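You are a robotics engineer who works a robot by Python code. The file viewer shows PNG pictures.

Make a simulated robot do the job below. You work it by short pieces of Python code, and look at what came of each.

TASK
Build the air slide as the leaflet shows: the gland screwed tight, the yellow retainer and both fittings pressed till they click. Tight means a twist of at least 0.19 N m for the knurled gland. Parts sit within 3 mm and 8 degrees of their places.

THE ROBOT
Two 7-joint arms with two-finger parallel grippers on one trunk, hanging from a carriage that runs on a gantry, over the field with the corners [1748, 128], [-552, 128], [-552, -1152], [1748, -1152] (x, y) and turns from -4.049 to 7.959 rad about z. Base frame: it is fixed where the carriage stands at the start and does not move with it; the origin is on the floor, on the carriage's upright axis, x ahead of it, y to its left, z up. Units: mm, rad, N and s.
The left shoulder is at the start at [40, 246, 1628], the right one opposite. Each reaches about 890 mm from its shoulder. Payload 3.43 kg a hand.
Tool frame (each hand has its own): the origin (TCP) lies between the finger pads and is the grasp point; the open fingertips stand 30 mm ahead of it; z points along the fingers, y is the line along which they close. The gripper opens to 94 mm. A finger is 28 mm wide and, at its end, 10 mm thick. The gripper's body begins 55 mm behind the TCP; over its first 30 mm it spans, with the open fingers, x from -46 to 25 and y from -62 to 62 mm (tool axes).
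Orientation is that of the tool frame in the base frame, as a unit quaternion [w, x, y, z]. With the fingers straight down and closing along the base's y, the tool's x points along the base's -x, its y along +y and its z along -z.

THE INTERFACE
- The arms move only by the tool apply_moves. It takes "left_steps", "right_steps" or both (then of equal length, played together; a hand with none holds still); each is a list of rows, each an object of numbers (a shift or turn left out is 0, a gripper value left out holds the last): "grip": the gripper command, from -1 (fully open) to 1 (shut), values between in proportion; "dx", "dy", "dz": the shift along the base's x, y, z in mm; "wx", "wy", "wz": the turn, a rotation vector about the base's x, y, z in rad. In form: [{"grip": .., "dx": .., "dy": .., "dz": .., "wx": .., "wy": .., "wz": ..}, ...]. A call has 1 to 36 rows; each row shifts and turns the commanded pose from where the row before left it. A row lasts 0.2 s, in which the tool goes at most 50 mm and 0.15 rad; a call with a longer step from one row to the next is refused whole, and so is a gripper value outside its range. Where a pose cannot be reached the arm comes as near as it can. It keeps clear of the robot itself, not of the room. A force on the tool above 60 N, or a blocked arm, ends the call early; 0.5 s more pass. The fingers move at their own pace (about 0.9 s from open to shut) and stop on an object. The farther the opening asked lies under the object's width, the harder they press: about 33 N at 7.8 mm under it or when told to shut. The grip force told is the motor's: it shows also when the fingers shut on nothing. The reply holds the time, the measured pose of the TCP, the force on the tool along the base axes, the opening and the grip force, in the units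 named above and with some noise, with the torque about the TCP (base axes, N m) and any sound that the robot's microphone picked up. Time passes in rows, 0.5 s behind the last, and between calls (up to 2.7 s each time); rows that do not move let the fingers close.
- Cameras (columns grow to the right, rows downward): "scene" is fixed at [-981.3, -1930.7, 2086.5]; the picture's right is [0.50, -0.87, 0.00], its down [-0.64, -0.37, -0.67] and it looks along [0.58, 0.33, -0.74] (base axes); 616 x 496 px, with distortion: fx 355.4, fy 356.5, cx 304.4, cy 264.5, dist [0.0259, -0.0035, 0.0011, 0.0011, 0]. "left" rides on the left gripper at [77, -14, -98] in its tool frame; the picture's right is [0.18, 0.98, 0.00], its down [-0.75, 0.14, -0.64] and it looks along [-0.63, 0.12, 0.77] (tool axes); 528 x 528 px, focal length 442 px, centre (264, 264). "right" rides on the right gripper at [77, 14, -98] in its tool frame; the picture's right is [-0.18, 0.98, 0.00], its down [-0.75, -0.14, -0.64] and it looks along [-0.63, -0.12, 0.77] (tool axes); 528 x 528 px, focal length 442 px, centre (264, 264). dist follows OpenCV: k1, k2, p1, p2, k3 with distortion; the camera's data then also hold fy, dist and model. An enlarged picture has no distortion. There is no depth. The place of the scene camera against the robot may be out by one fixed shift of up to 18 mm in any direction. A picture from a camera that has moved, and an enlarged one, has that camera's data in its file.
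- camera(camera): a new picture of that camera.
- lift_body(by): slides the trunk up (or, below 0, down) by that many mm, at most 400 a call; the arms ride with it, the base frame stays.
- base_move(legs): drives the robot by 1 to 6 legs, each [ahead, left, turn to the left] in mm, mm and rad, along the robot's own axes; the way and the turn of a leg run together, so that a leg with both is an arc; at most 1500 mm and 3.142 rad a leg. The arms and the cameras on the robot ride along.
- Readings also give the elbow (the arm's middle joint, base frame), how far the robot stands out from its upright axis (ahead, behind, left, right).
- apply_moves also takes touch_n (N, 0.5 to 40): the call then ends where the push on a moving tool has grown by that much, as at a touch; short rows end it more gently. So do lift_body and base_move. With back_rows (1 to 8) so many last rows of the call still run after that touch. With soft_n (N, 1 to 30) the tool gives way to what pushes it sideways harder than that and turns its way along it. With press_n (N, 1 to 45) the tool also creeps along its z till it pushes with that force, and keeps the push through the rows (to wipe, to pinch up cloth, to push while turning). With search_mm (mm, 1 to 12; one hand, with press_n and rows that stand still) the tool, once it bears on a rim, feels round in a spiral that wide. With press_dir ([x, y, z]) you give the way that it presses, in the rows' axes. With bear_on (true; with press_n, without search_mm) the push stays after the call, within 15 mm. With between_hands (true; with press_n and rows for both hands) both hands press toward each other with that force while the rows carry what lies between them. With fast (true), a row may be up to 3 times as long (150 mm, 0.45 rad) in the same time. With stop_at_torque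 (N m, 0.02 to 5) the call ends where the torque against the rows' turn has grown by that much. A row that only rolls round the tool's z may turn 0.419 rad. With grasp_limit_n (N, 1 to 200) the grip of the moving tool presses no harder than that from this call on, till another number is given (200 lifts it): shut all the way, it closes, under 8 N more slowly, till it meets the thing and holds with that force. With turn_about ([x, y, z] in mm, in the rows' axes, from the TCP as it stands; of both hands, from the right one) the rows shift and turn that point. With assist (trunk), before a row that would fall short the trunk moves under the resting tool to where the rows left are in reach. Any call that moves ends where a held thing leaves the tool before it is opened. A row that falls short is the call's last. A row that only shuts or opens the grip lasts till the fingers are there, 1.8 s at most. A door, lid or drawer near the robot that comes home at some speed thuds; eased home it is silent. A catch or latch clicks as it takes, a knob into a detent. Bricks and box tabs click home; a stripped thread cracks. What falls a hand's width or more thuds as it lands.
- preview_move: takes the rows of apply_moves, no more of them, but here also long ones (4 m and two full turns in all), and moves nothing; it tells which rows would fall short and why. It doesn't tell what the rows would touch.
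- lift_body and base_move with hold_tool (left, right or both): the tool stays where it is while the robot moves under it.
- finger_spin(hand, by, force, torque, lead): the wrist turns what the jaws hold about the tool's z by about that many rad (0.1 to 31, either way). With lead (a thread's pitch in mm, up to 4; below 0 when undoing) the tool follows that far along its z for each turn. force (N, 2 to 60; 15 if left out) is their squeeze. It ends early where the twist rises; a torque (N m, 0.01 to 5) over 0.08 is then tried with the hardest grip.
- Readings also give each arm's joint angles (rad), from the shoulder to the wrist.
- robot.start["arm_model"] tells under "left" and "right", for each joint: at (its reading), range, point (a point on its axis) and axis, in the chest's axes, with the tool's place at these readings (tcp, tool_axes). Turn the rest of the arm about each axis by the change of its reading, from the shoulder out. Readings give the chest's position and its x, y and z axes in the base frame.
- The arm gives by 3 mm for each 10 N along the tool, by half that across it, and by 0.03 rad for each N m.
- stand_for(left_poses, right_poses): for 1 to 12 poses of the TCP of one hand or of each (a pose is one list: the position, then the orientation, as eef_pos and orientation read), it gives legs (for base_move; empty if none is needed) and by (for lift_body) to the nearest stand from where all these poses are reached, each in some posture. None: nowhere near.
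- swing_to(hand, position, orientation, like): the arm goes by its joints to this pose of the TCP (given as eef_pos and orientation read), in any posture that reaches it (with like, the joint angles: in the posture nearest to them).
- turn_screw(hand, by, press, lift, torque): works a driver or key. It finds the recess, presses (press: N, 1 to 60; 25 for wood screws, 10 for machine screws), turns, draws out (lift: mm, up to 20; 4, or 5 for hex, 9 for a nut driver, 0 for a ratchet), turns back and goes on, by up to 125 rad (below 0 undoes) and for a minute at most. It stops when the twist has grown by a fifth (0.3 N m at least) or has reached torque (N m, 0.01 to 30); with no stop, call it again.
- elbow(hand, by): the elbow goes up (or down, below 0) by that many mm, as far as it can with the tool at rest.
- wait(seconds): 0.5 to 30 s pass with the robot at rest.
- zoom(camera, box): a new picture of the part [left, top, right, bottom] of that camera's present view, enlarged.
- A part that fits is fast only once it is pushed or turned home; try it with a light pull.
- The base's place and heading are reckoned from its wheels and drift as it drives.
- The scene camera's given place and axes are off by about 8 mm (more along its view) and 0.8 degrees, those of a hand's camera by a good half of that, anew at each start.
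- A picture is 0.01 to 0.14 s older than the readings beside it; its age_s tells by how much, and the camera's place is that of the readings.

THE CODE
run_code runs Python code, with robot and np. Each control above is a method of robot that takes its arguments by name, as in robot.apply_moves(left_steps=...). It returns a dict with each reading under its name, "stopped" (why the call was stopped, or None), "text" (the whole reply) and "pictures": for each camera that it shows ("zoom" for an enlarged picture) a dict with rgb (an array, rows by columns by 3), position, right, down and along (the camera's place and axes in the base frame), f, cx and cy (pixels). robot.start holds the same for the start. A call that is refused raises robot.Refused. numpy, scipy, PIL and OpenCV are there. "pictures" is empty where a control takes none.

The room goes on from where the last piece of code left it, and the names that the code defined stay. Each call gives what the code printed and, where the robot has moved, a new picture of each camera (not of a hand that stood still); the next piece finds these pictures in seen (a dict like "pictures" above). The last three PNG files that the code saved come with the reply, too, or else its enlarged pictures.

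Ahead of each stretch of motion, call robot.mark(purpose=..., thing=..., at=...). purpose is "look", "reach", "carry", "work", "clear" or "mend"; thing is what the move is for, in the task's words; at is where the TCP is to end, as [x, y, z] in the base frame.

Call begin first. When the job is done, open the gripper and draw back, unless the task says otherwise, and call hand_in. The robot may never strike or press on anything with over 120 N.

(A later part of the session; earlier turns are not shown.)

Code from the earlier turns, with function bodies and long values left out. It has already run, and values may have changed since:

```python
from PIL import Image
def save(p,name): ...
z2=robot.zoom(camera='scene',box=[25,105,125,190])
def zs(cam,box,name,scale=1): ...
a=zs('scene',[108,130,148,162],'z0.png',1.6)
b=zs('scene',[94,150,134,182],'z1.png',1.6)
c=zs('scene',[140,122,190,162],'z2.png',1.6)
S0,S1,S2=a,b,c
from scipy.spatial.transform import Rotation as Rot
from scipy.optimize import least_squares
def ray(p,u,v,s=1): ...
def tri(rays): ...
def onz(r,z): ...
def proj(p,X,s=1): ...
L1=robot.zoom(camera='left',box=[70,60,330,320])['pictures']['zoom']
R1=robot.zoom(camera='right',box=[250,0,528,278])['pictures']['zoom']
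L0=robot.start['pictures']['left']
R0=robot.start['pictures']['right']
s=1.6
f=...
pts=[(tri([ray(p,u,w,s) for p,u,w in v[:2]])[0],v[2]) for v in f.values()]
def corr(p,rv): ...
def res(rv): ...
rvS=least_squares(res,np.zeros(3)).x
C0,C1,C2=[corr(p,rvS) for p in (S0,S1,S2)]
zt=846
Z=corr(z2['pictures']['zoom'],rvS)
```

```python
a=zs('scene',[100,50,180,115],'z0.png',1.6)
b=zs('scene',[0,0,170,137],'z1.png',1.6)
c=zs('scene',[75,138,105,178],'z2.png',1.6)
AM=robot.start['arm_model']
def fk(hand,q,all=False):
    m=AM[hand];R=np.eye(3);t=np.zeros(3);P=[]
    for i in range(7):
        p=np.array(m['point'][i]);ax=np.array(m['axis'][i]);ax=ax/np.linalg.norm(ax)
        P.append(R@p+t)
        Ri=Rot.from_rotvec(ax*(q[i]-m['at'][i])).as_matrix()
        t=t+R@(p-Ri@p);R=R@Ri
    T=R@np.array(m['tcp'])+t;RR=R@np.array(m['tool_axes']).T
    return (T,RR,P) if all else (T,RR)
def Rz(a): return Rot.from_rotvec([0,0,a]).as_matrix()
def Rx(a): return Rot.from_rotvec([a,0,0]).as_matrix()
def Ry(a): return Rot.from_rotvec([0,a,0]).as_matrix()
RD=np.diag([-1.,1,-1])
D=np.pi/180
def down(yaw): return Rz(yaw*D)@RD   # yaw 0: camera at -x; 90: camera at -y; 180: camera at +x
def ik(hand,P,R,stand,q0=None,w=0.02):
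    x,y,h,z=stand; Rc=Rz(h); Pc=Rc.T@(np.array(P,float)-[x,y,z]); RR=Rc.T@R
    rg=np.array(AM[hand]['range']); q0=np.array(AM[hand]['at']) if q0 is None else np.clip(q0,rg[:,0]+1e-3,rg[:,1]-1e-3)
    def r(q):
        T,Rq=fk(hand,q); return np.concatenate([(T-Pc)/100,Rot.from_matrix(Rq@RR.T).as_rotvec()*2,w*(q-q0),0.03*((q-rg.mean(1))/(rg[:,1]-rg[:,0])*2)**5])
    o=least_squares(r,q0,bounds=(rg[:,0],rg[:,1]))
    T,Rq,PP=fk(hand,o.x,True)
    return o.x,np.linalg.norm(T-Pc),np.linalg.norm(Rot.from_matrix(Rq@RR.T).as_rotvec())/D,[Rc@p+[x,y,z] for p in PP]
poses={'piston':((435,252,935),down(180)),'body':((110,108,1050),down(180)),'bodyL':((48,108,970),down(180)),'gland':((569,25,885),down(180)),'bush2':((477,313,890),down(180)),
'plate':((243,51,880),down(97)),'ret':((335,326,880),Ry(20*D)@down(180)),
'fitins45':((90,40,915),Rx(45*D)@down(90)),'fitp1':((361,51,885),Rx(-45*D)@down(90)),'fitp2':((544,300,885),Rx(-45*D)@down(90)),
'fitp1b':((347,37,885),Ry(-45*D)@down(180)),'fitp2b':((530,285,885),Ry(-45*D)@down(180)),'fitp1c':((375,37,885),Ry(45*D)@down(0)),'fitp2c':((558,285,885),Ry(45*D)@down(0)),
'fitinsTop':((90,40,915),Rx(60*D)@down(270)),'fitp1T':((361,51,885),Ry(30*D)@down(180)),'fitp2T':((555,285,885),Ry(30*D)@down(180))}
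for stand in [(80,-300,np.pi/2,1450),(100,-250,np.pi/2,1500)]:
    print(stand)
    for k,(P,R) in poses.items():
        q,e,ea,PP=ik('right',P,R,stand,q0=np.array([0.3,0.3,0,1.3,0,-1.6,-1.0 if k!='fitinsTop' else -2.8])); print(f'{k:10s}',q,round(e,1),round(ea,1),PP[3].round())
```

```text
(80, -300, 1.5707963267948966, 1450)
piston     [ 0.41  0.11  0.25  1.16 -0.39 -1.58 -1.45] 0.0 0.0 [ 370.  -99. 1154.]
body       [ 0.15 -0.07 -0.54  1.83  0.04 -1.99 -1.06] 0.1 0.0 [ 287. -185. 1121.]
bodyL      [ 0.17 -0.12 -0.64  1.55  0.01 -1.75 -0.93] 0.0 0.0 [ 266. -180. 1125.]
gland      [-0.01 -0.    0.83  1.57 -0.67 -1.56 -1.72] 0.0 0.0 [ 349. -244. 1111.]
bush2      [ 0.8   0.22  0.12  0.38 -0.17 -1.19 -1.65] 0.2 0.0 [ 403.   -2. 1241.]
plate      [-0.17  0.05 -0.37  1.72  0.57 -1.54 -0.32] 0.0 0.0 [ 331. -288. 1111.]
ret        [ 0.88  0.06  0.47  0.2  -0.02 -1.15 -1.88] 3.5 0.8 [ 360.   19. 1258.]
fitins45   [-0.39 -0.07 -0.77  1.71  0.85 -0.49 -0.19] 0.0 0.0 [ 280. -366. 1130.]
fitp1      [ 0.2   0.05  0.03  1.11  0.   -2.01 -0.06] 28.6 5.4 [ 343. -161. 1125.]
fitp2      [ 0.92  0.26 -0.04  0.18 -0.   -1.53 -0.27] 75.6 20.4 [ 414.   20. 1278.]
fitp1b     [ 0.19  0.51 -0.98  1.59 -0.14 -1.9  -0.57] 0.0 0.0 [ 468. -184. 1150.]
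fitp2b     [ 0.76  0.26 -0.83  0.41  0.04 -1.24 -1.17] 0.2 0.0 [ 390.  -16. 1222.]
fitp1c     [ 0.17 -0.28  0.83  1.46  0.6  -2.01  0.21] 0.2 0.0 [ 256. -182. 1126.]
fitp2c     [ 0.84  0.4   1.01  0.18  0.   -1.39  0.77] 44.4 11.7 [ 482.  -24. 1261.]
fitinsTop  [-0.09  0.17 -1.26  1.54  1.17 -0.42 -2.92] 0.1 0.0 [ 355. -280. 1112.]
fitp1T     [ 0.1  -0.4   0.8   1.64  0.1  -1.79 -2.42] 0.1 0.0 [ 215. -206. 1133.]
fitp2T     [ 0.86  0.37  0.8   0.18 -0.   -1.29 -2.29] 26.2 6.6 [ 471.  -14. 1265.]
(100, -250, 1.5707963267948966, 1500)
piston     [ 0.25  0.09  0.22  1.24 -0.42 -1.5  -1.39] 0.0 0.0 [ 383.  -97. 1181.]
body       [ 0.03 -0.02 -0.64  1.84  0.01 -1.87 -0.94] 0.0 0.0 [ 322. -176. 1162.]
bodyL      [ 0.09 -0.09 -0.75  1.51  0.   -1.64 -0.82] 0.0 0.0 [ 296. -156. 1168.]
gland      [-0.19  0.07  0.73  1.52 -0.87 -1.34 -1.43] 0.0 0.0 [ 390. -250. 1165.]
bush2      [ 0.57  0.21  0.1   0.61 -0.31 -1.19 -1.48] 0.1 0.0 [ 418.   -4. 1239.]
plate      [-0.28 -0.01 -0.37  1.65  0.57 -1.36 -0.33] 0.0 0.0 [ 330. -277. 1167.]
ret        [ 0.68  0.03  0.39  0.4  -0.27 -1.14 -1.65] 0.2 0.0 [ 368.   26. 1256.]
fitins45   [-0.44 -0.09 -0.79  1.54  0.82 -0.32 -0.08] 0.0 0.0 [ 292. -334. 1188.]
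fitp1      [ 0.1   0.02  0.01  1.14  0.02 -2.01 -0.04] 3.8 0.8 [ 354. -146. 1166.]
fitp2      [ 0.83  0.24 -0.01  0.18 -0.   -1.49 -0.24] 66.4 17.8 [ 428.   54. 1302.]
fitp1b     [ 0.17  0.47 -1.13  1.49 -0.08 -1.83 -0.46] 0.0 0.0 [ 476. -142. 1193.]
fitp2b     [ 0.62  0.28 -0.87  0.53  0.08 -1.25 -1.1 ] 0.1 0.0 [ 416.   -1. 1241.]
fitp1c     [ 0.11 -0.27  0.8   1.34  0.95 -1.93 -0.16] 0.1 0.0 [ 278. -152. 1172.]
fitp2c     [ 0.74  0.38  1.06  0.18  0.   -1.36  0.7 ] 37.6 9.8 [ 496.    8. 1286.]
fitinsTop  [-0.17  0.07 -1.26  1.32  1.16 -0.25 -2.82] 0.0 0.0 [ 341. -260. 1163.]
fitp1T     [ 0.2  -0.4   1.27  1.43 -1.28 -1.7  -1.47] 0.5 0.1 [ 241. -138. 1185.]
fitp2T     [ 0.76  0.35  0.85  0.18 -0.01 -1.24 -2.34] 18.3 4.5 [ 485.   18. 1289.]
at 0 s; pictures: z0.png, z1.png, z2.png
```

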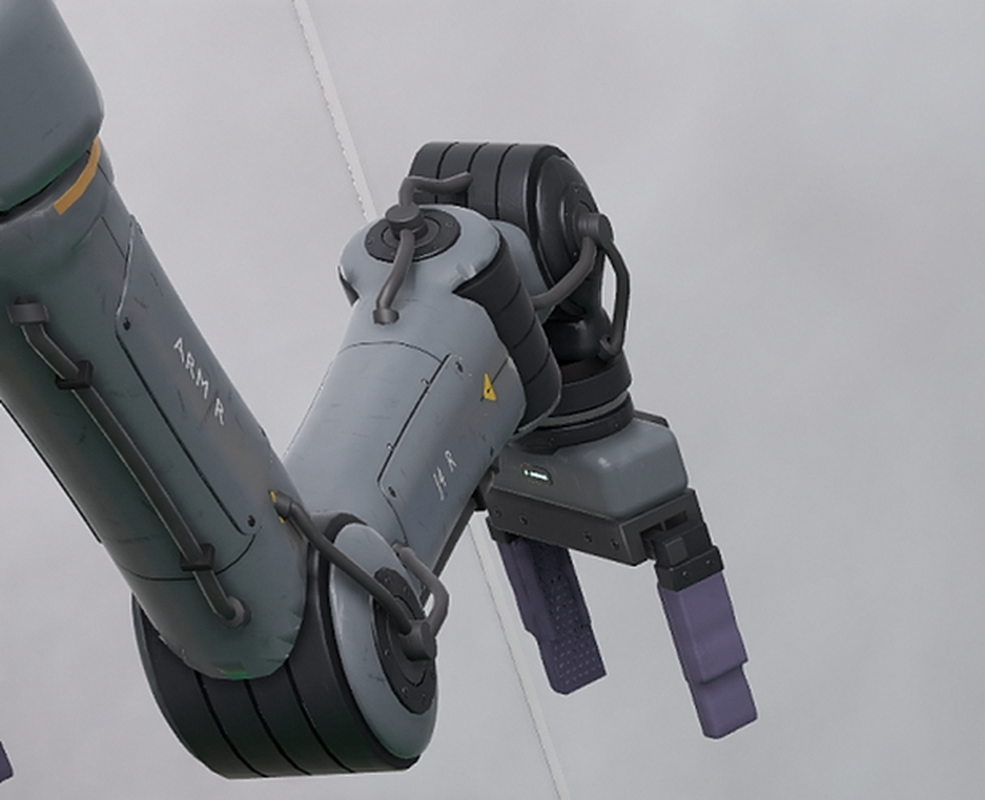

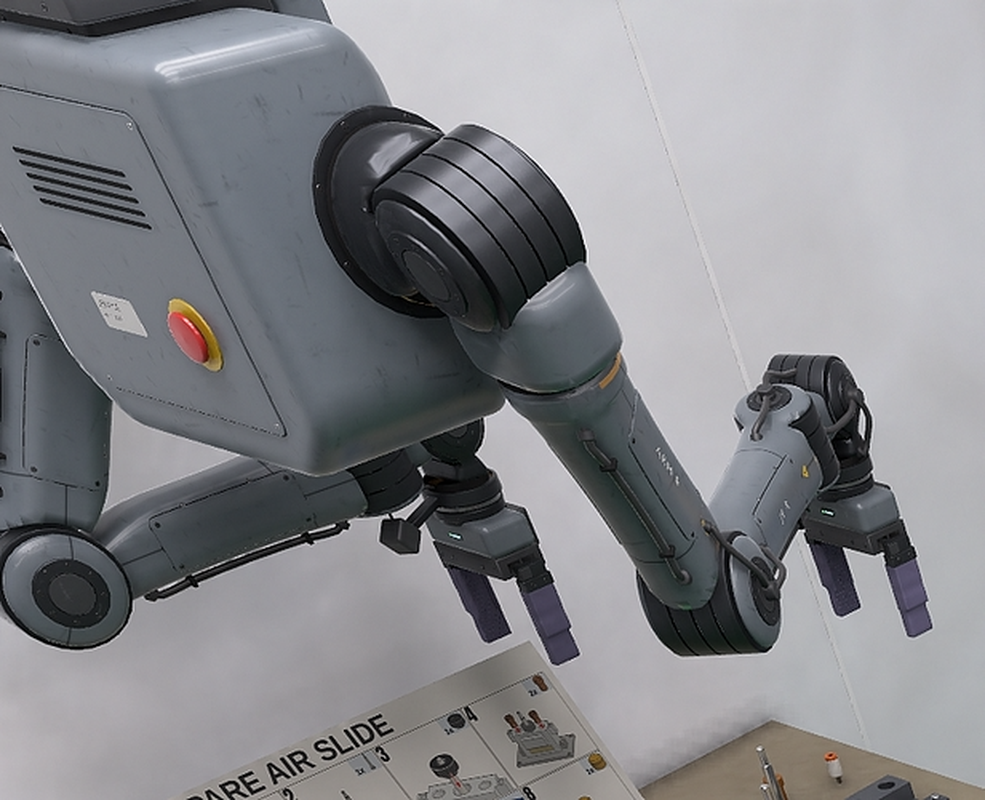

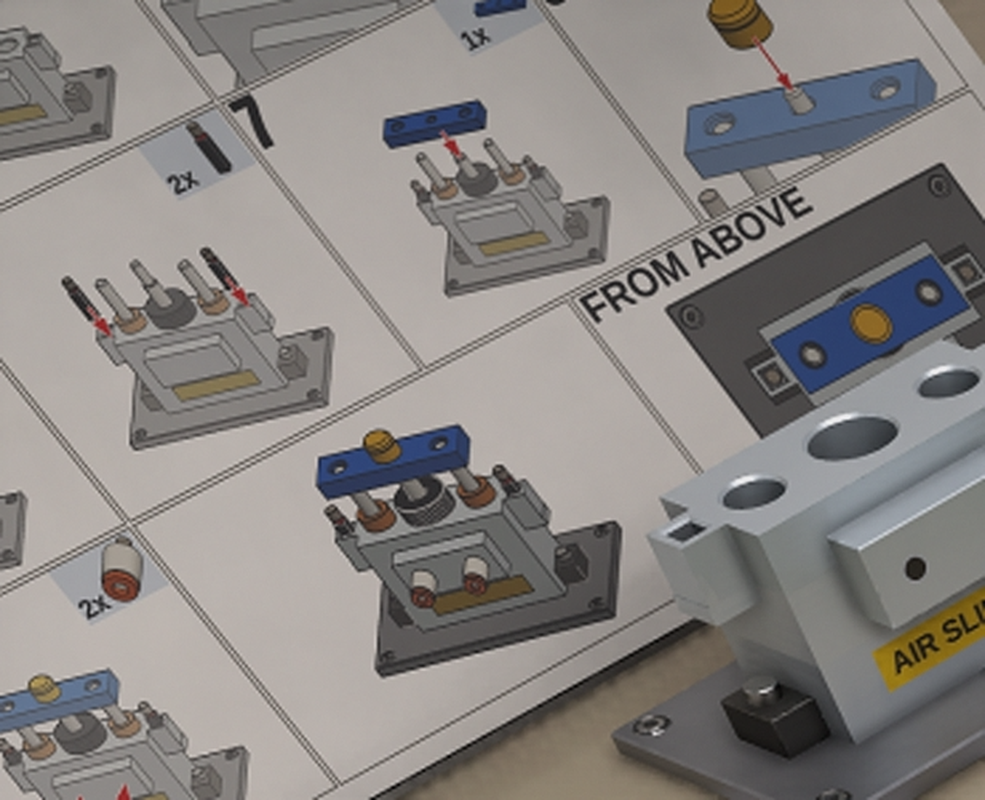

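```python
poses={'piston':((435,252,950),down(180)),'body':((110,108,1080),down(180)),'bodyL':((48,108,970),down(180)),'gland':((569,25,885),down(180)),'bush2':((477,313,890),down(180)),
'plate':((243,51,880),down(97)),'ret':((335,326,880),Ry(20*D)@down(180)),
'fitins45':((90,20,915),Rx(45*D)@down(90)),
'fitp1b':((375,37,885),Ry(45*D)@down(0)),'fitp2b':((530,285,885),Ry(-45*D)@down(180)),'fitp1c':((347,37,885),Ry(-45*D)@down(180)),
'fitinsTop':((90,10,910),Rx(65*D)@down(270)),'fitp1T':((361,30,890),Rx(25*D)@down(270)),'fitp2T':((544,275,890),Rx(25*D)@down(270))}
rg=np.array(AM['right']['range'])
for stand in [(100,-260,90*D,1450),(120,-300,100*D,1430),(120,-260,90*D,1420),(60,-230,80*D,1450)]:
    print(stand,'left tcp',Rz(stand[2])@[216,237,-447]+[stand[0],stand[1],stand[3]])
    for k,(P,R) in poses.items():
        q,e,ea,PP=ik('right',P,R,stand,q0=np.array([0.3,0.3,0,1.3,0,-1.6,-1.0 if 'T' not in k else -2.8])); print(f'{k:10s}',q,round(e,1),round(ea,1),PP[3].round(),round(np.minimum(q-rg[:,0],rg[:,1]-q).min(),2))
```

```text
(100, -260, 1.5707963267948966, 1450) left tcp [-137.  -44. 1003.]
piston     [ 0.27  0.04  0.26  1.41 -0.32 -1.68 -1.51] 0.0 0.0 [ 366. -101. 1132.] 0.32
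body       [ 0.07 -0.05 -0.62  1.98  0.   -2.01 -0.95] 8.0 3.8 [ 310. -170. 1115.] 0.0
bodyL      [ 0.12 -0.1  -0.74  1.61  0.03 -1.77 -0.85] 0.0 0.0 [ 291. -158. 1120.] 0.24
gland      [-0.09 -0.1   0.87  1.7  -0.69 -1.56 -1.76] 0.0 0.0 [ 336. -232. 1110.] 0.3
bush2      [ 0.53  0.19  0.17  0.82 -0.38 -1.37 -1.44] 0.0 0.0 [ 416.  -25. 1180.] 0.59
plate      [-0.24  0.1  -0.48  1.8   0.62 -1.53 -0.25] 0.0 0.0 [ 366. -275. 1115.] 0.48
ret        [ 0.61 -0.    0.4   0.68 -0.47 -1.33 -1.43] 0.0 0.0 [ 358.   -2. 1189.] 0.4
fitins45   [-0.5  -0.07 -0.86  1.72  0.92 -0.38 -0.2 ] 0.0 0.0 [ 298. -363. 1145.] 0.33
fitp1b     [ 0.09 -0.38  0.88  1.6   0.5  -2.01  0.25] 0.3 0.1 [ 243. -170. 1130.] 0.0
fitp2b     [ 0.58  0.4  -0.82  0.83  0.01 -1.44 -1.09] 0.0 0.0 [ 457.  -27. 1193.] 0.57
fitp1c     [ 0.15  0.51 -1.03  1.66 -0.14 -1.95 -0.49] 0.1 0.0 [ 489. -159. 1147.] 0.05
fitinsTop  [-0.28  0.09 -1.23  1.47  1.2  -0.12 -2.95] 0.1 0.0 [ 348. -303. 1120.] 0.05
fitp1T     [-0.54  0.63 -0.36  2.03 -0.03 -0.93 -2.41] 0.0 0.0 [ 536. -339. 1194.] 0.49
fitp2T     [ 0.18  0.47  0.06  1.19 -0.7  -0.8  -2.53] 0.0 0.0 [ 501. -137. 1159.] 0.47
(120, -300, 1.7453292519943295, 1430) left tcp [-150.91 -128.44  983.  ]
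piston     [ 0.25  0.06  0.4   1.48 -0.24 -1.74 -1.56] 0.0 0.0 [ 370. -102. 1111.] 0.26
body       [ 0.09 -0.04 -0.47  2.02  0.   -2.01 -0.93] 12.9 6.2 [ 317. -166. 1096.] 0.0
bodyL      [ 0.15 -0.09 -0.6   1.64  0.07 -1.82 -0.86] 0.0 0.0 [ 296. -150. 1102.] 0.19
gland      [-0.07 -0.17  1.03  1.8  -0.53 -1.62 -1.91] 0.1 0.0 [ 326. -232. 1091.] 0.23
bush2      [ 0.46  0.24  0.36  0.94 -0.4  -1.45 -1.43] 0.0 0.0 [ 416.  -32. 1151.] 0.56
plate      [-0.24  0.11 -0.38  1.86  0.63 -1.59 -0.18] 0.0 0.0 [ 391. -266. 1095.] 0.42
ret        [ 0.57  0.04  0.57  0.82 -0.49 -1.43 -1.41] 0.0 0.0 [ 351.  -11. 1160.] 0.44
fitins45   [-0.43 -0.12 -0.81  1.76  1.05 -0.44 -0.21] 0.0 0.0 [ 316. -346. 1117.] 0.29
fitp1b     [ 0.13 -0.4   1.02  1.69  0.49 -2.01  0.3 ] 6.3 1.9 [ 239. -179. 1113.] 0.0
fitp2b     [ 0.47  0.52 -0.63  0.96 -0.04 -1.52 -1.06] 0.0 0.0 [ 479.  -33. 1172.] 0.49
fitp1c     [ 0.07  0.55 -0.89  1.72 -0.02 -2.01 -0.57] 0.7 0.3 [ 503. -151. 1131.] 0.0
fitinsTop  [-0.27  0.04 -1.11  1.52  1.26 -0.16 -3.  ] 0.1 0.0 [ 356. -297. 1099.] 0.0
fitp1T     [-0.64  0.56 -0.21  2.1  -0.01 -0.98 -2.38] 0.0 0.0 [ 554. -334. 1179.] 0.42
fitp2T     [ 0.07  0.47  0.3   1.28 -0.76 -0.86 -2.49] 0.0 0.0 [ 507. -141. 1135.] 0.51
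(120, -260, 1.5707963267948966, 1420) left tcp [-117.  -44.  973.]
piston     [ 0.26  0.01  0.21  1.5  -0.23 -1.77 -1.55] 0.0 0.0 [ 377. -102. 1101.] 0.24
body       [ 0.1  -0.08 -0.66  2.01  0.   -2.01 -0.91] 15.1 7.2 [ 321. -162. 1088.] 0.0
bodyL      [ 0.16 -0.14 -0.78  1.63  0.06 -1.84 -0.84] 0.0 0.0 [ 299. -146. 1095.] 0.17
gland      [-0.12 -0.17  0.81  1.85 -0.43 -1.64 -1.97] 0.1 0.0 [ 330. -240. 1082.] 0.23
bush2      [ 0.49  0.14  0.2   0.99 -0.39 -1.49 -1.42] 0.0 0.0 [ 421.  -35. 1140.] 0.52
plate      [-0.2   0.17 -0.58  1.87  0.57 -1.62 -0.09] 0.0 0.0 [ 406. -262. 1085.] 0.38
ret        [ 0.57 -0.07  0.41  0.85 -0.52 -1.45 -1.36] 0.0 0.0 [ 356.  -13. 1150.] 0.33
fitins45   [-0.49 -0.11 -0.93  1.77  1.02 -0.4  -0.29] 0.0 0.0 [ 304. -359. 1116.] 0.29
fitp1b     [-0.   -0.4   0.7   1.72  0.65 -2.01  0.25] 8.8 3.5 [ 253. -197. 1100.] 0.0
fitp2b     [ 0.56  0.44 -0.8   0.99 -0.06 -1.56 -1.04] 0.0 0.0 [ 490.  -34. 1163.] 0.45
fitp1c     [ 0.18  0.53 -1.1   1.75 -0.01 -2.01 -0.58] 4.7 2.0 [ 513. -150. 1121.] 0.0
fitinsTop  [-0.2   0.08 -1.37  1.52  1.34 -0.23 -3.  ] 0.2 0.1 [ 363. -280. 1085.] 0.0
fitp1T     [-0.53  0.65 -0.41  2.12  0.02 -1.03 -2.4 ] 0.0 0.0 [ 561. -334. 1166.] 0.39
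fitp2T     [ 0.15  0.41  0.14  1.32 -0.77 -0.92 -2.51] 0.0 0.0 [ 506. -143. 1120.] 0.49
(60, -230, 1.3962634015954636, 1450) left tcp [-135.89   23.87 1003.  ]
piston     [ 0.34  0.02  0.16  1.31 -0.39 -1.66 -1.51] 0.0 0.0 [ 347.  -95. 1142.] 0.35
body       [ 0.05 -0.04 -0.7   2.01  0.   -2.01 -1.04] 8.3 4.0 [ 283. -188. 1114.] 0.0
bodyL      [ 0.07 -0.09 -0.82  1.66 -0.02 -1.78 -0.9 ] 0.0 0.0 [ 266. -179. 1117.] 0.23
gland      [-0.03 -0.01  0.75  1.59 -0.73 -1.56 -1.76] 0.0 0.0 [ 329. -223. 1111.] 0.39
bush2      [ 0.66  0.14  0.03  0.64 -0.34 -1.29 -1.53] 0.0 0.0 [ 397.  -14. 1205.] 0.54
plate      [-0.24  0.11 -0.5   1.8   0.54 -1.53 -0.32] 0.0 0.0 [ 322. -291. 1115.] 0.48
ret        [ 0.71 -0.05  0.29  0.5  -0.38 -1.29 -1.56] 0.1 0.0 [ 345.    7. 1212.] 0.36
fitins45   [-0.59  0.   -0.83  1.81  0.75 -0.38 -0.26] 0.0 0.0 [ 257. -397. 1156.] 0.4
fitp1b     [ 0.14 -0.37  0.88  1.54  0.19 -2.01  0.43] 0.8 0.3 [ 221. -151. 1132.] 0.0
fitp2b     [ 0.67  0.29 -0.94  0.7   0.04 -1.34 -1.17] 0.0 0.0 [ 418.  -28. 1202.] 0.66
fitp1c     [ 0.22  0.53 -1.14  1.66 -0.2  -1.9  -0.5 ] 0.0 0.0 [ 468. -180. 1154.] 0.11
fitinsTop  [-0.26  0.23 -1.34  1.56  1.14 -0.14 -2.95] 0.1 0.0 [ 342. -319. 1122.] 0.05
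fitp1T     [-0.48  0.61 -0.31  1.99 -0.24 -0.89 -2.43] 0.0 0.0 [ 476. -369. 1186.] 0.52
fitp2T     [ 0.35  0.45 -0.11  1.04 -0.72 -0.74 -2.6 ] 0.0 0.0 [ 475. -127. 1172.] 0.41
at 0 s; pictures: none, as the robot has not moved
```

```python
ST=dict(robot.start)
def upd(r,show=True):
    for k,v in r.items():
        if k!='pictures': ST[k]=v
    if show: print(r['text'])
    return r
robot.mark(purpose='reach',thing='piston rod (face the bench first)',at=[463,5,1164])
r=upd(robot.base_move(legs=[[-117.8,-274.9,np.pi/2]],hold_tool='right'))
print(r.keys())
```

```text
clock: 12.9
left_eef_pos: [-142.4, -36.6, 1180.6]
left_orientation: [0.0, 0.714, -0.7, 0.0]
left_wrist_force: [0.2, -0.1, -0.2]
left_wrist_torque: [0.02, 0.02, -0.02]
left_finger_gap: 93.8
left_grasp_force: 0.0
left_joint angles: [-0.66, 0.103, -0.098, 2.403, 0.126, -1.738, 0.016]
left_elbow: [-175.8, -397.0, 1341.2]
right_eef_pos: [455.6, 14.3, 1163.5]
right_orientation: [0.0, -0.01, 1.0, 0.0]
right_wrist_force: [-0.2, 0.2, 0.4]
right_wrist_torque: [0.02, 0.03, 0.01]
right_finger_gap: 93.8
right_grasp_force: 0.1
right_joint angles: [-0.457, 0.084, 0.173, 2.204, 0.667, -1.813, 0.798]
right_elbow: [381.0, -323.1, 1309.1]
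trunk travel left (down, up): [-781.0, 0.0]
robot x, y, heading: [104.7, -252.0, 1.589]
stands out: [317.0, 212.0, 334.0, 418.0]
chest position: [99.8, -247.6, 1628.1]
chest axes: [[-0.0195, 0.9998, -0.0001], [-0.9998, -0.0195, 0.0], [0.0, 0.0001, 1.0]]
cut short: leg 1
dict_keys(['stopped', 'text', 'clock', 'left_eef_pos', 'left_orientation', 'left_wrist_force', 'left_wrist_torque', 'left_finger_gap', 'left_grasp_force', 'left_joint angles', 'left_elbow', 'right_eef_pos', 'right_orientation', 'right_wrist_force', 'right_wrist_torque', 'right_finger_gap', 'right_grasp_force', 'right_joint angles', 'right_elbow', 'trunk travel left (down, up)', 'robot x, y, heading', 'stands out', 'chest position', 'chest axes', 'cut short', 'pictures'])
at 13 s; pictures: scene, right, left
```

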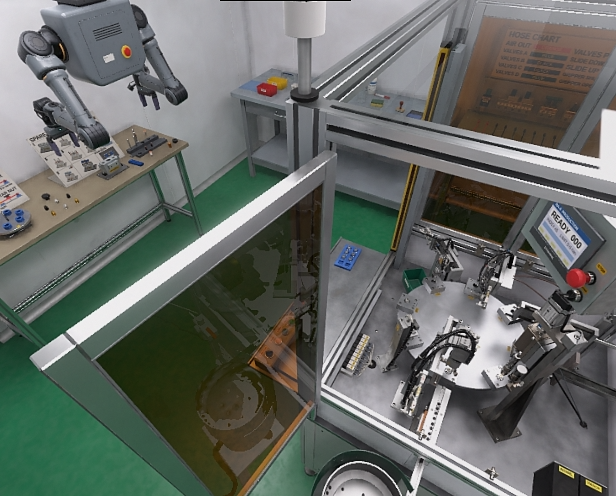

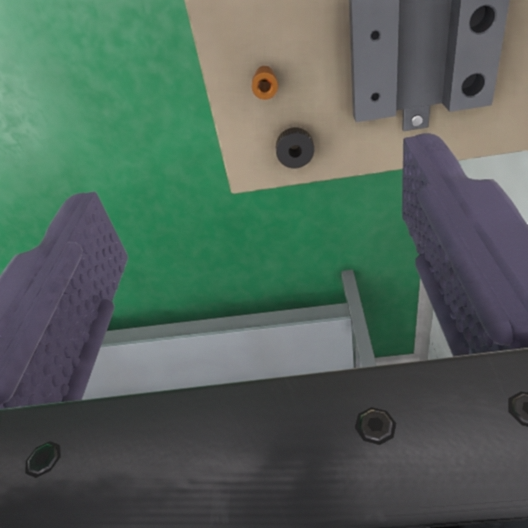

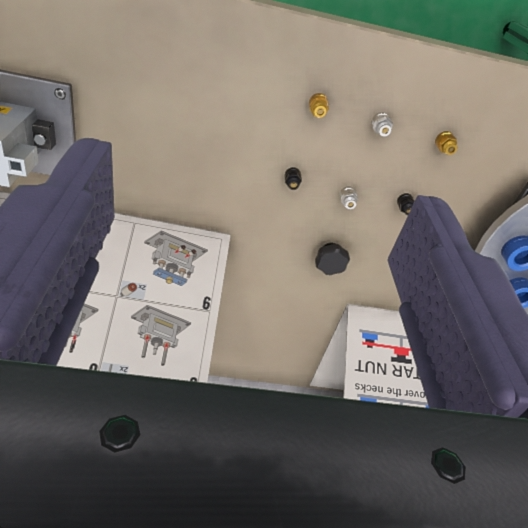

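```python
import time
t=time.time()
for i in range(5):
    r=robot.camera(camera='right'); p=r['pictures']['right']; print(np.array(p['position']),np.array(p['along'])*1000,np.array(p['right'])*1000,r.get('right_eef_pos'))
print(r['text'],time.time()-t)
for box in ([0,0,132,132],[132,0,264,132],[132,132,264,264]):
    r=robot.zoom(camera='right',box=box); p=r['pictures']['zoom']; print(p['rgb'].shape,p['f'],p['cx'],p['cy'],p['position'])
print(r['text'],time.time()-t)
```

```text
[ 378.8   25.9 1261.5] [ 634.1 -103.8 -766.2] [162.6 986.7   0.7] None
[ 378.8   25.9 1261.5] [ 634.1 -103.8 -766.2] [162.6 986.7   0.7] None
[ 378.8   25.9 1261.5] [ 634.1 -103.8 -766.2] [162.6 986.7   0.7] None
[ 378.8   25.9 1261.5] [ 634.1 -103.8 -766.2] [162.6 986.7   0.7] None
[ 378.8   25.9 1261.5] [ 634.1 -103.8 -766.2] [162.6 986.7   0.7] None
taken 2.2638957500457764
(528, 528, 3) 1766.0 1056.0 1056.0 [ 378.8   25.9 1261.5]
(528, 528, 3) 1766.0 528.0 1056.0 [ 378.8   25.9 1261.5]
(528, 528, 3) 1766.0 528.0 528.0 [ 378.8   25.9 1261.5]
4.00 times; it has an f, cx and cy of its own 4.071929931640625
at 13 s; pictures: 026_zoom.png, 027_zoom.png, 028_zoom.png
```

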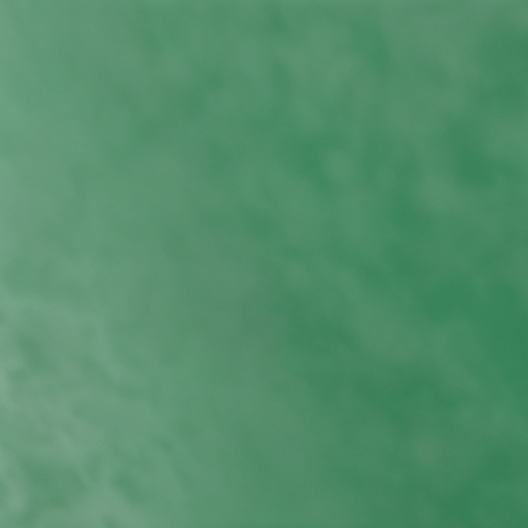

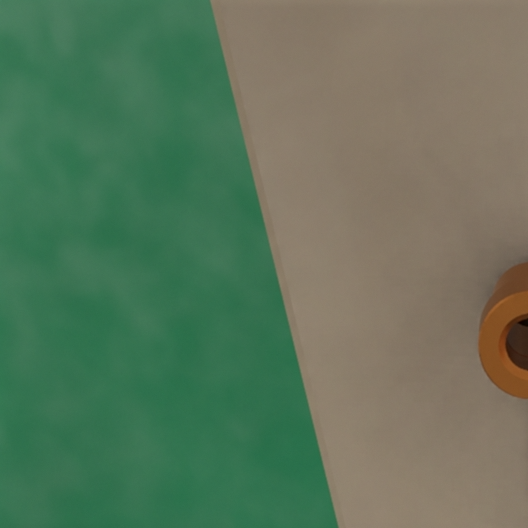

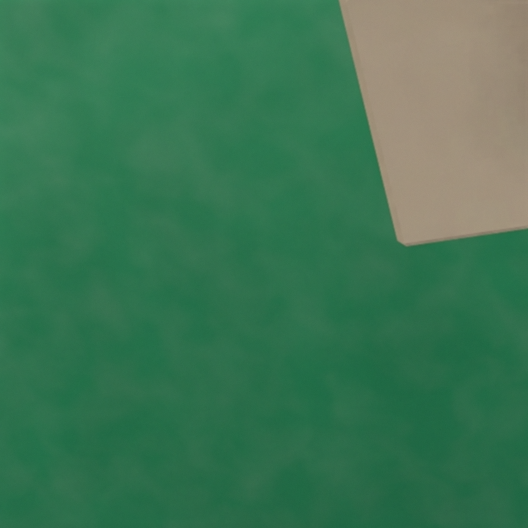

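```python
import pickle
V={}
def Rq(q): return Rot.from_quat([q[1],q[2],q[3],q[0]]).as_matrix()
def cur(): return np.array(ST['right_eef_pos'],float),Rq(ST['right_orientation'])
def shot(name,rows=3):
    p0=robot.camera(camera='right')['pictures']['right']; base=p0['rgb'].astype(np.float32)
    M=np.zeros((528*rows,2112,3),np.uint8)
    for j in range(rows):
        for i in range(4):
            t=robot.zoom(camera='right',box=[132*i,132*j,132*i+132,132*j+132])['pictures']['zoom']['rgb'].astype(np.float32)
            g=base[132*j:132*j+132,132*i:132*i+132].mean((0,1))/t.mean((0,1))
            M[528*j:528*j+528,528*i:528*i+528]=np.clip(t*g,0,255)
    v=dict(rgb=M,position=np.array(p0['position']),right=np.array(p0['right']),down=np.array(p0['down']),along=np.array(p0['along']),f=1766.0,cx=1055.5,cy=1055.5,
           tcp=cur()[0],R=cur()[1],q=np.array(ST['right_joint angles']),chest=np.array(ST['chest position']),cax=np.array(ST['chest axes']),gap=ST['right_finger_gap'])
    V[name]=v; return v
def show(v,name,box=None,size=1000):
    im=Image.fromarray(v['rgb'] if isinstance(v,dict) else v)
    if box: im=im.crop(box)
    k=size/im.width; im.resize((size,int(im.height*k)),Image.LANCZOS).save(name)
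def g_of(gap): return float(np.clip(1-2*gap/94,-1,1))
def brief(r):
    skip=('left_','trunk','robot x','stands','chest axes','right_elbow')
    print(' | '.join(l.replace('right_','') for l in r['text'].split('\n') if not l.startswith(skip)))
def path_rows(way,R1=None,gap=None,v=40,w=0.13,start=None,rspan=(0,1),gspan=(0,0.6),rnd=25,ease=True):
    P0,R0=cur() if start is None else start
    W=[P0]+[np.array(p,float) for p in way]; pts=[W[0]]
    for i in range(1,len(W)-1):
        a,b,c=W[i-1],W[i],W[i+1]; la,lc=np.linalg.norm(b-a),np.linalg.norm(c-b)
        pa=b+(a-b)*min(rnd,la/2)/la; pc=b+(c-b)*min(rnd,lc/2)/lc
        pts+=[(1-t)**2*pa+2*t*(1-t)*b+t*t*pc for t in np.linspace(0,1,12)]
    pts=np.array(pts+[W[-1]]); S=np.r_[0,np.cumsum(np.linalg.norm(np.diff(pts,axis=0),axis=1)+1e-9)]
    rv=np.zeros(3) if R1 is None else (np.array(R1,float) if np.ndim(R1)==1 else Rot.from_matrix(R1@R0.T).as_rotvec())
    for n in range(2,200):
        t=np.linspace(0,1,n+1); u=0.45*t+0.55*(3*t*t-2*t**3) if ease else t
        P=np.stack([np.interp(u*S[-1],S,pts[:,k]) for k in range(3)],1); ur=np.clip((u-rspan[0])/(rspan[1]-rspan[0]),0,1)
        if np.linalg.norm(np.diff(P,axis=0),axis=1).max()<=v and np.diff(ur).max()*np.linalg.norm(rv)<=w: break
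    rows=[]
    for i in range(n):
        d=P[i+1]-P[i]; o=rv*(ur[i+1]-ur[i]); row=dict(zip(('dx','dy','dz','wx','wy','wz'),map(float,np.r_[d,o])))
        if gap is not None and u[i]>=gspan[0]: row['grip']=g_of(gap)
        rows.append(row)
    return rows
LOG=[]
def run(rows,**k):
    r=upd(robot.apply_moves(right_steps=rows,**k),False); brief(r); LOG.append({a:b for a,b in r.items() if a!='pictures'}); return r
def go(way,R1=None,gap=None,pv=False,opt={},**k):
    rows=path_rows(way,R1,gap,**k)
    if pv: print(len(rows),robot.preview_move(right_steps=rows)['text']); return
    return run(rows,**opt)
shot('a0')
go([(445,125,1160)],down(90),pv=True)
go([(445,125,1160),(435,252,1160)],np.array([0,0,179*D]),pv=True,w=0.149)
show(V['a0'],'v.png')
```

```text
16 right hand would fall short: row 11, 12, 13, 14, 15, 16 (row 11: the arm would meet the robot's body; short by 8.0 mm and 0.105 rad; another posture of the arm reaches the last pose; with assist the robot looks for a place from which the rows are in reach)
27 right hand would fall short: row 11, 12, 13, 14, 15, 16, 17, 18, 19, 20, 21, 22, 23, 24, 25, 26, 27 (row 11: the arm would meet the robot's body; short by 10.0 mm and 0.14 rad; another posture of the arm reaches the last pose; with assist the robot looks for a place from which the rows are in reach)
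at 13 s; pictures: scene, v.png
```

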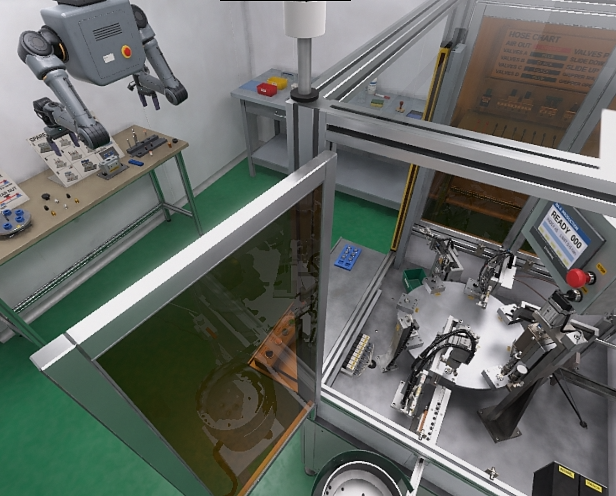

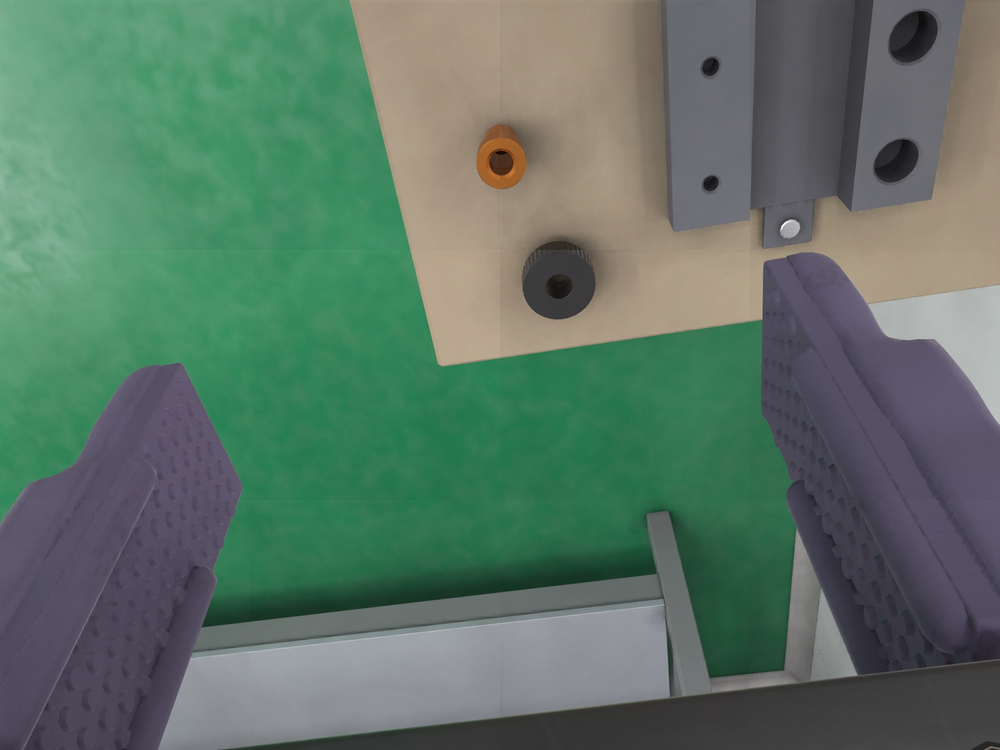

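```python
go([(445,130,1115)],down(80),pv=True)
go([(445,130,1115),(435,252,1115)],np.array([0,0,179*D]),pv=True,w=0.149)
go([(445,130,1130),(435,252,1130)],np.array([0,0,179*D]),pv=True,w=0.149)
```

```text
14 every row is in reach
27 every row is in reach
27 every row is in reach
at 13 s; pictures: scene
```

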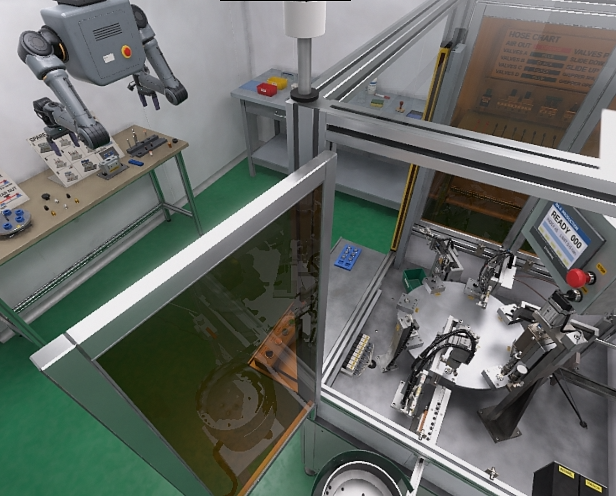

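```python
robot.mark(purpose='reach',thing='piston rod',at=[435,252,940])
go([(445,130,1125)],down(85))
shot('a1')
go([(435,252,1125)],down(180))
shot('a2')
show(V['a1'],'v1.png');show(V['a2'],'v2.png')
```

```text
clock: 16.3 | eef_pos: [446.1, 129.1, 1125.4] | orientation: [0.001, -0.676, 0.737, -0.003] | wrist_force: [0.6, -0.4, 0.0] | wrist_torque: [-0.01, 0.02, -0.01] | finger_gap: 93.8 | grasp_force: 0.1 | joint angles: [-0.134, -0.003, 0.253, 1.861, 0.157, -1.733, -0.298] | right joints allow a turn about the tool's z of: [4.014, -3.316] | chest position: [99.8, -247.5, 1628.1]
clock: 20.2 | eef_pos: [435.5, 253.9, 1126.8] | orientation: [0.002, 1.0, -0.001, -0.001] | wrist_force: [-0.2, 1.1, 0.5] | wrist_torque: [0.04, 0.01, 0.0] | finger_gap: 93.8 | grasp_force: 0.1 | joint angles: [0.248, 0.021, 0.349, 1.438, -0.522, -1.702, -1.375] | right joints allow a turn about the tool's z of: [5.934, -2.269] | chest position: [99.8, -247.4, 1628.1]
at 20 s; pictures: scene, right, v1.png, v2.png
```

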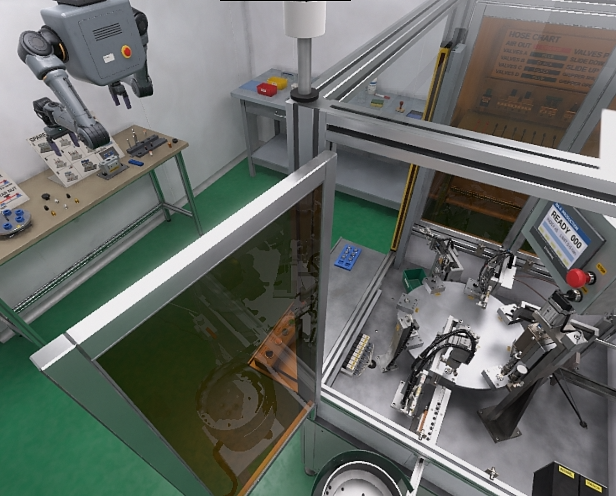

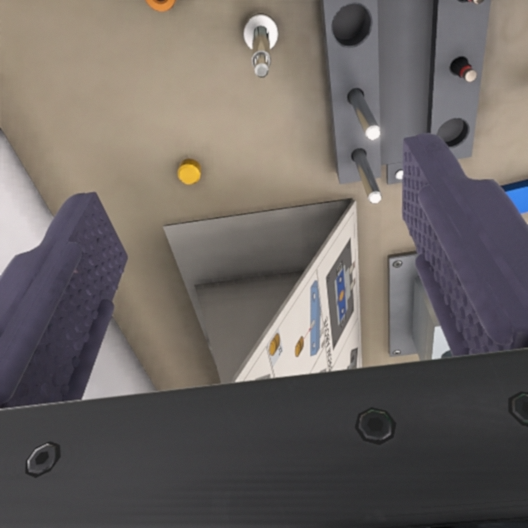

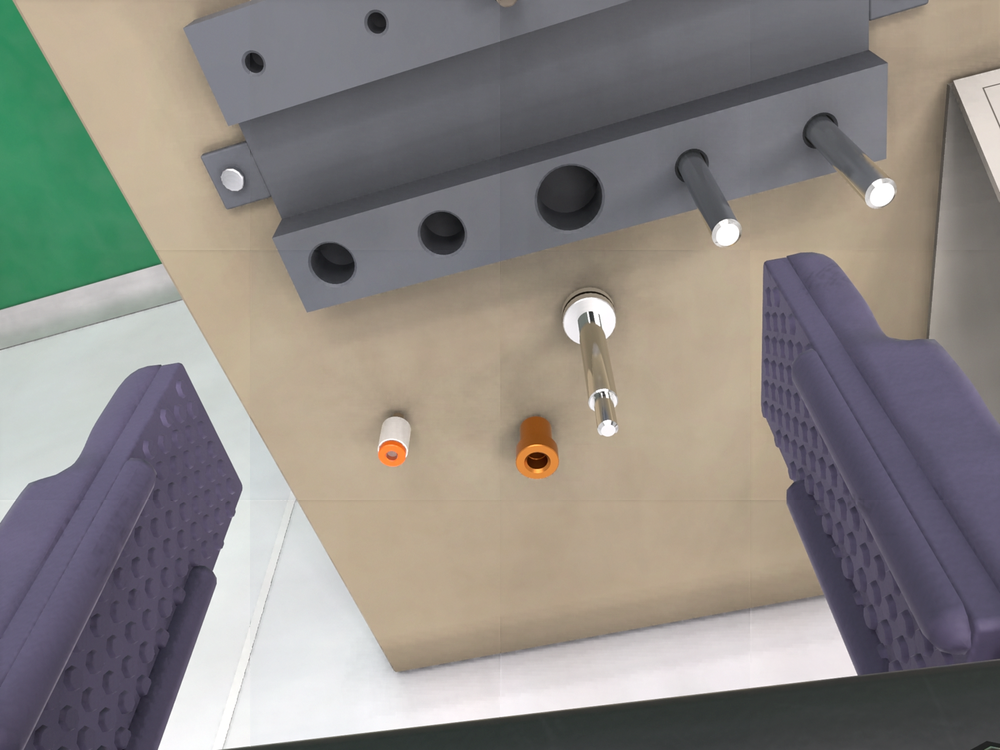

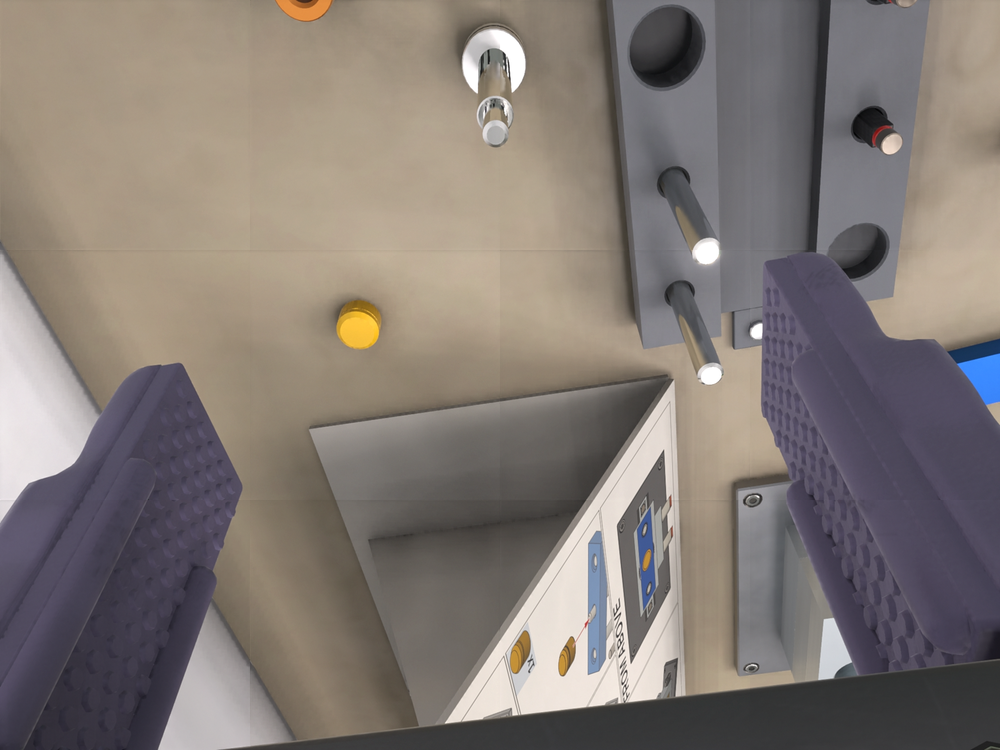

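```python
k=2.112
print(tri([ray(V['a1'],608*k,428*k),ray(V['a2'],495*k,133*k)]))
r=upd(robot.lift_body(by=-125),False);brief(r)
shot('a3');show(V['a3'],'v1.png',size=1056)
for n,v in V.items():
    T,R=fk('right',v['q']); C=v['cax'].T; T=C@T+v['chest']; R=C@R
    Rc=np.stack([v['right'],v['down'],v['along']],1)
    print(n,'tcp-fk',v['tcp']-T,'cam in tool',v['R'].T@(v['position']-v['tcp']),R.T@(v['position']-T),Rot.from_matrix(v['R']@R.T).as_rotvec()*1000,Rot.from_matrix(R.T@Rc).as_rotvec()*1000)
```

```text
(array([434.08, 253.23, 945.27]), [2.47, 2.47])
clock: 22.2 | eef_pos: [436.4, 252.5, 1002.3] | orientation: [0.002, 1.0, -0.001, -0.001] | wrist_force: [-0.5, 0.2, 0.6] | wrist_torque: [0.0, 0.0, 0.02] | finger_gap: 93.8 | grasp_force: 0.0 | joint angles: [0.244, 0.021, 0.346, 1.442, -0.503, -1.702, -1.391] | chest position: [99.5, -247.3, 1502.7]
a0 tcp-fk [-2.86 -0.55 -0.44] cam in tool [ 76.55  13.13 -98.  ] [ 79.23  12.69 -97.71] [-0.42  1.94 -0.15] [-505.25 -607.54 1674.96]
a1 tcp-fk [-1.14 -1.11  0.38] cam in tool [ 77.55  14.64 -96.29] [ 78.66  15.54 -96.76] [-1.34 -0.4   2.36] [-507.12 -609.69 1677.19]
a2 tcp-fk [-0.81 -0.34  0.47] cam in tool [ 76.34  14.43 -96.8 ] [ 75.56  15.01 -97.2 ] [ 1.91  0.46 -0.64] [-507.43 -609.38 1677.26]
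a3 tcp-fk [-0.05 -0.83  1.81] cam in tool [ 76.03  13.13 -96.6 ] [ 76.    14.28 -98.35] [ 2.83  0.22 -0.44] [-503.43 -612.24 1676.51]
at 22 s; pictures: scene, right, left, v1.png
```

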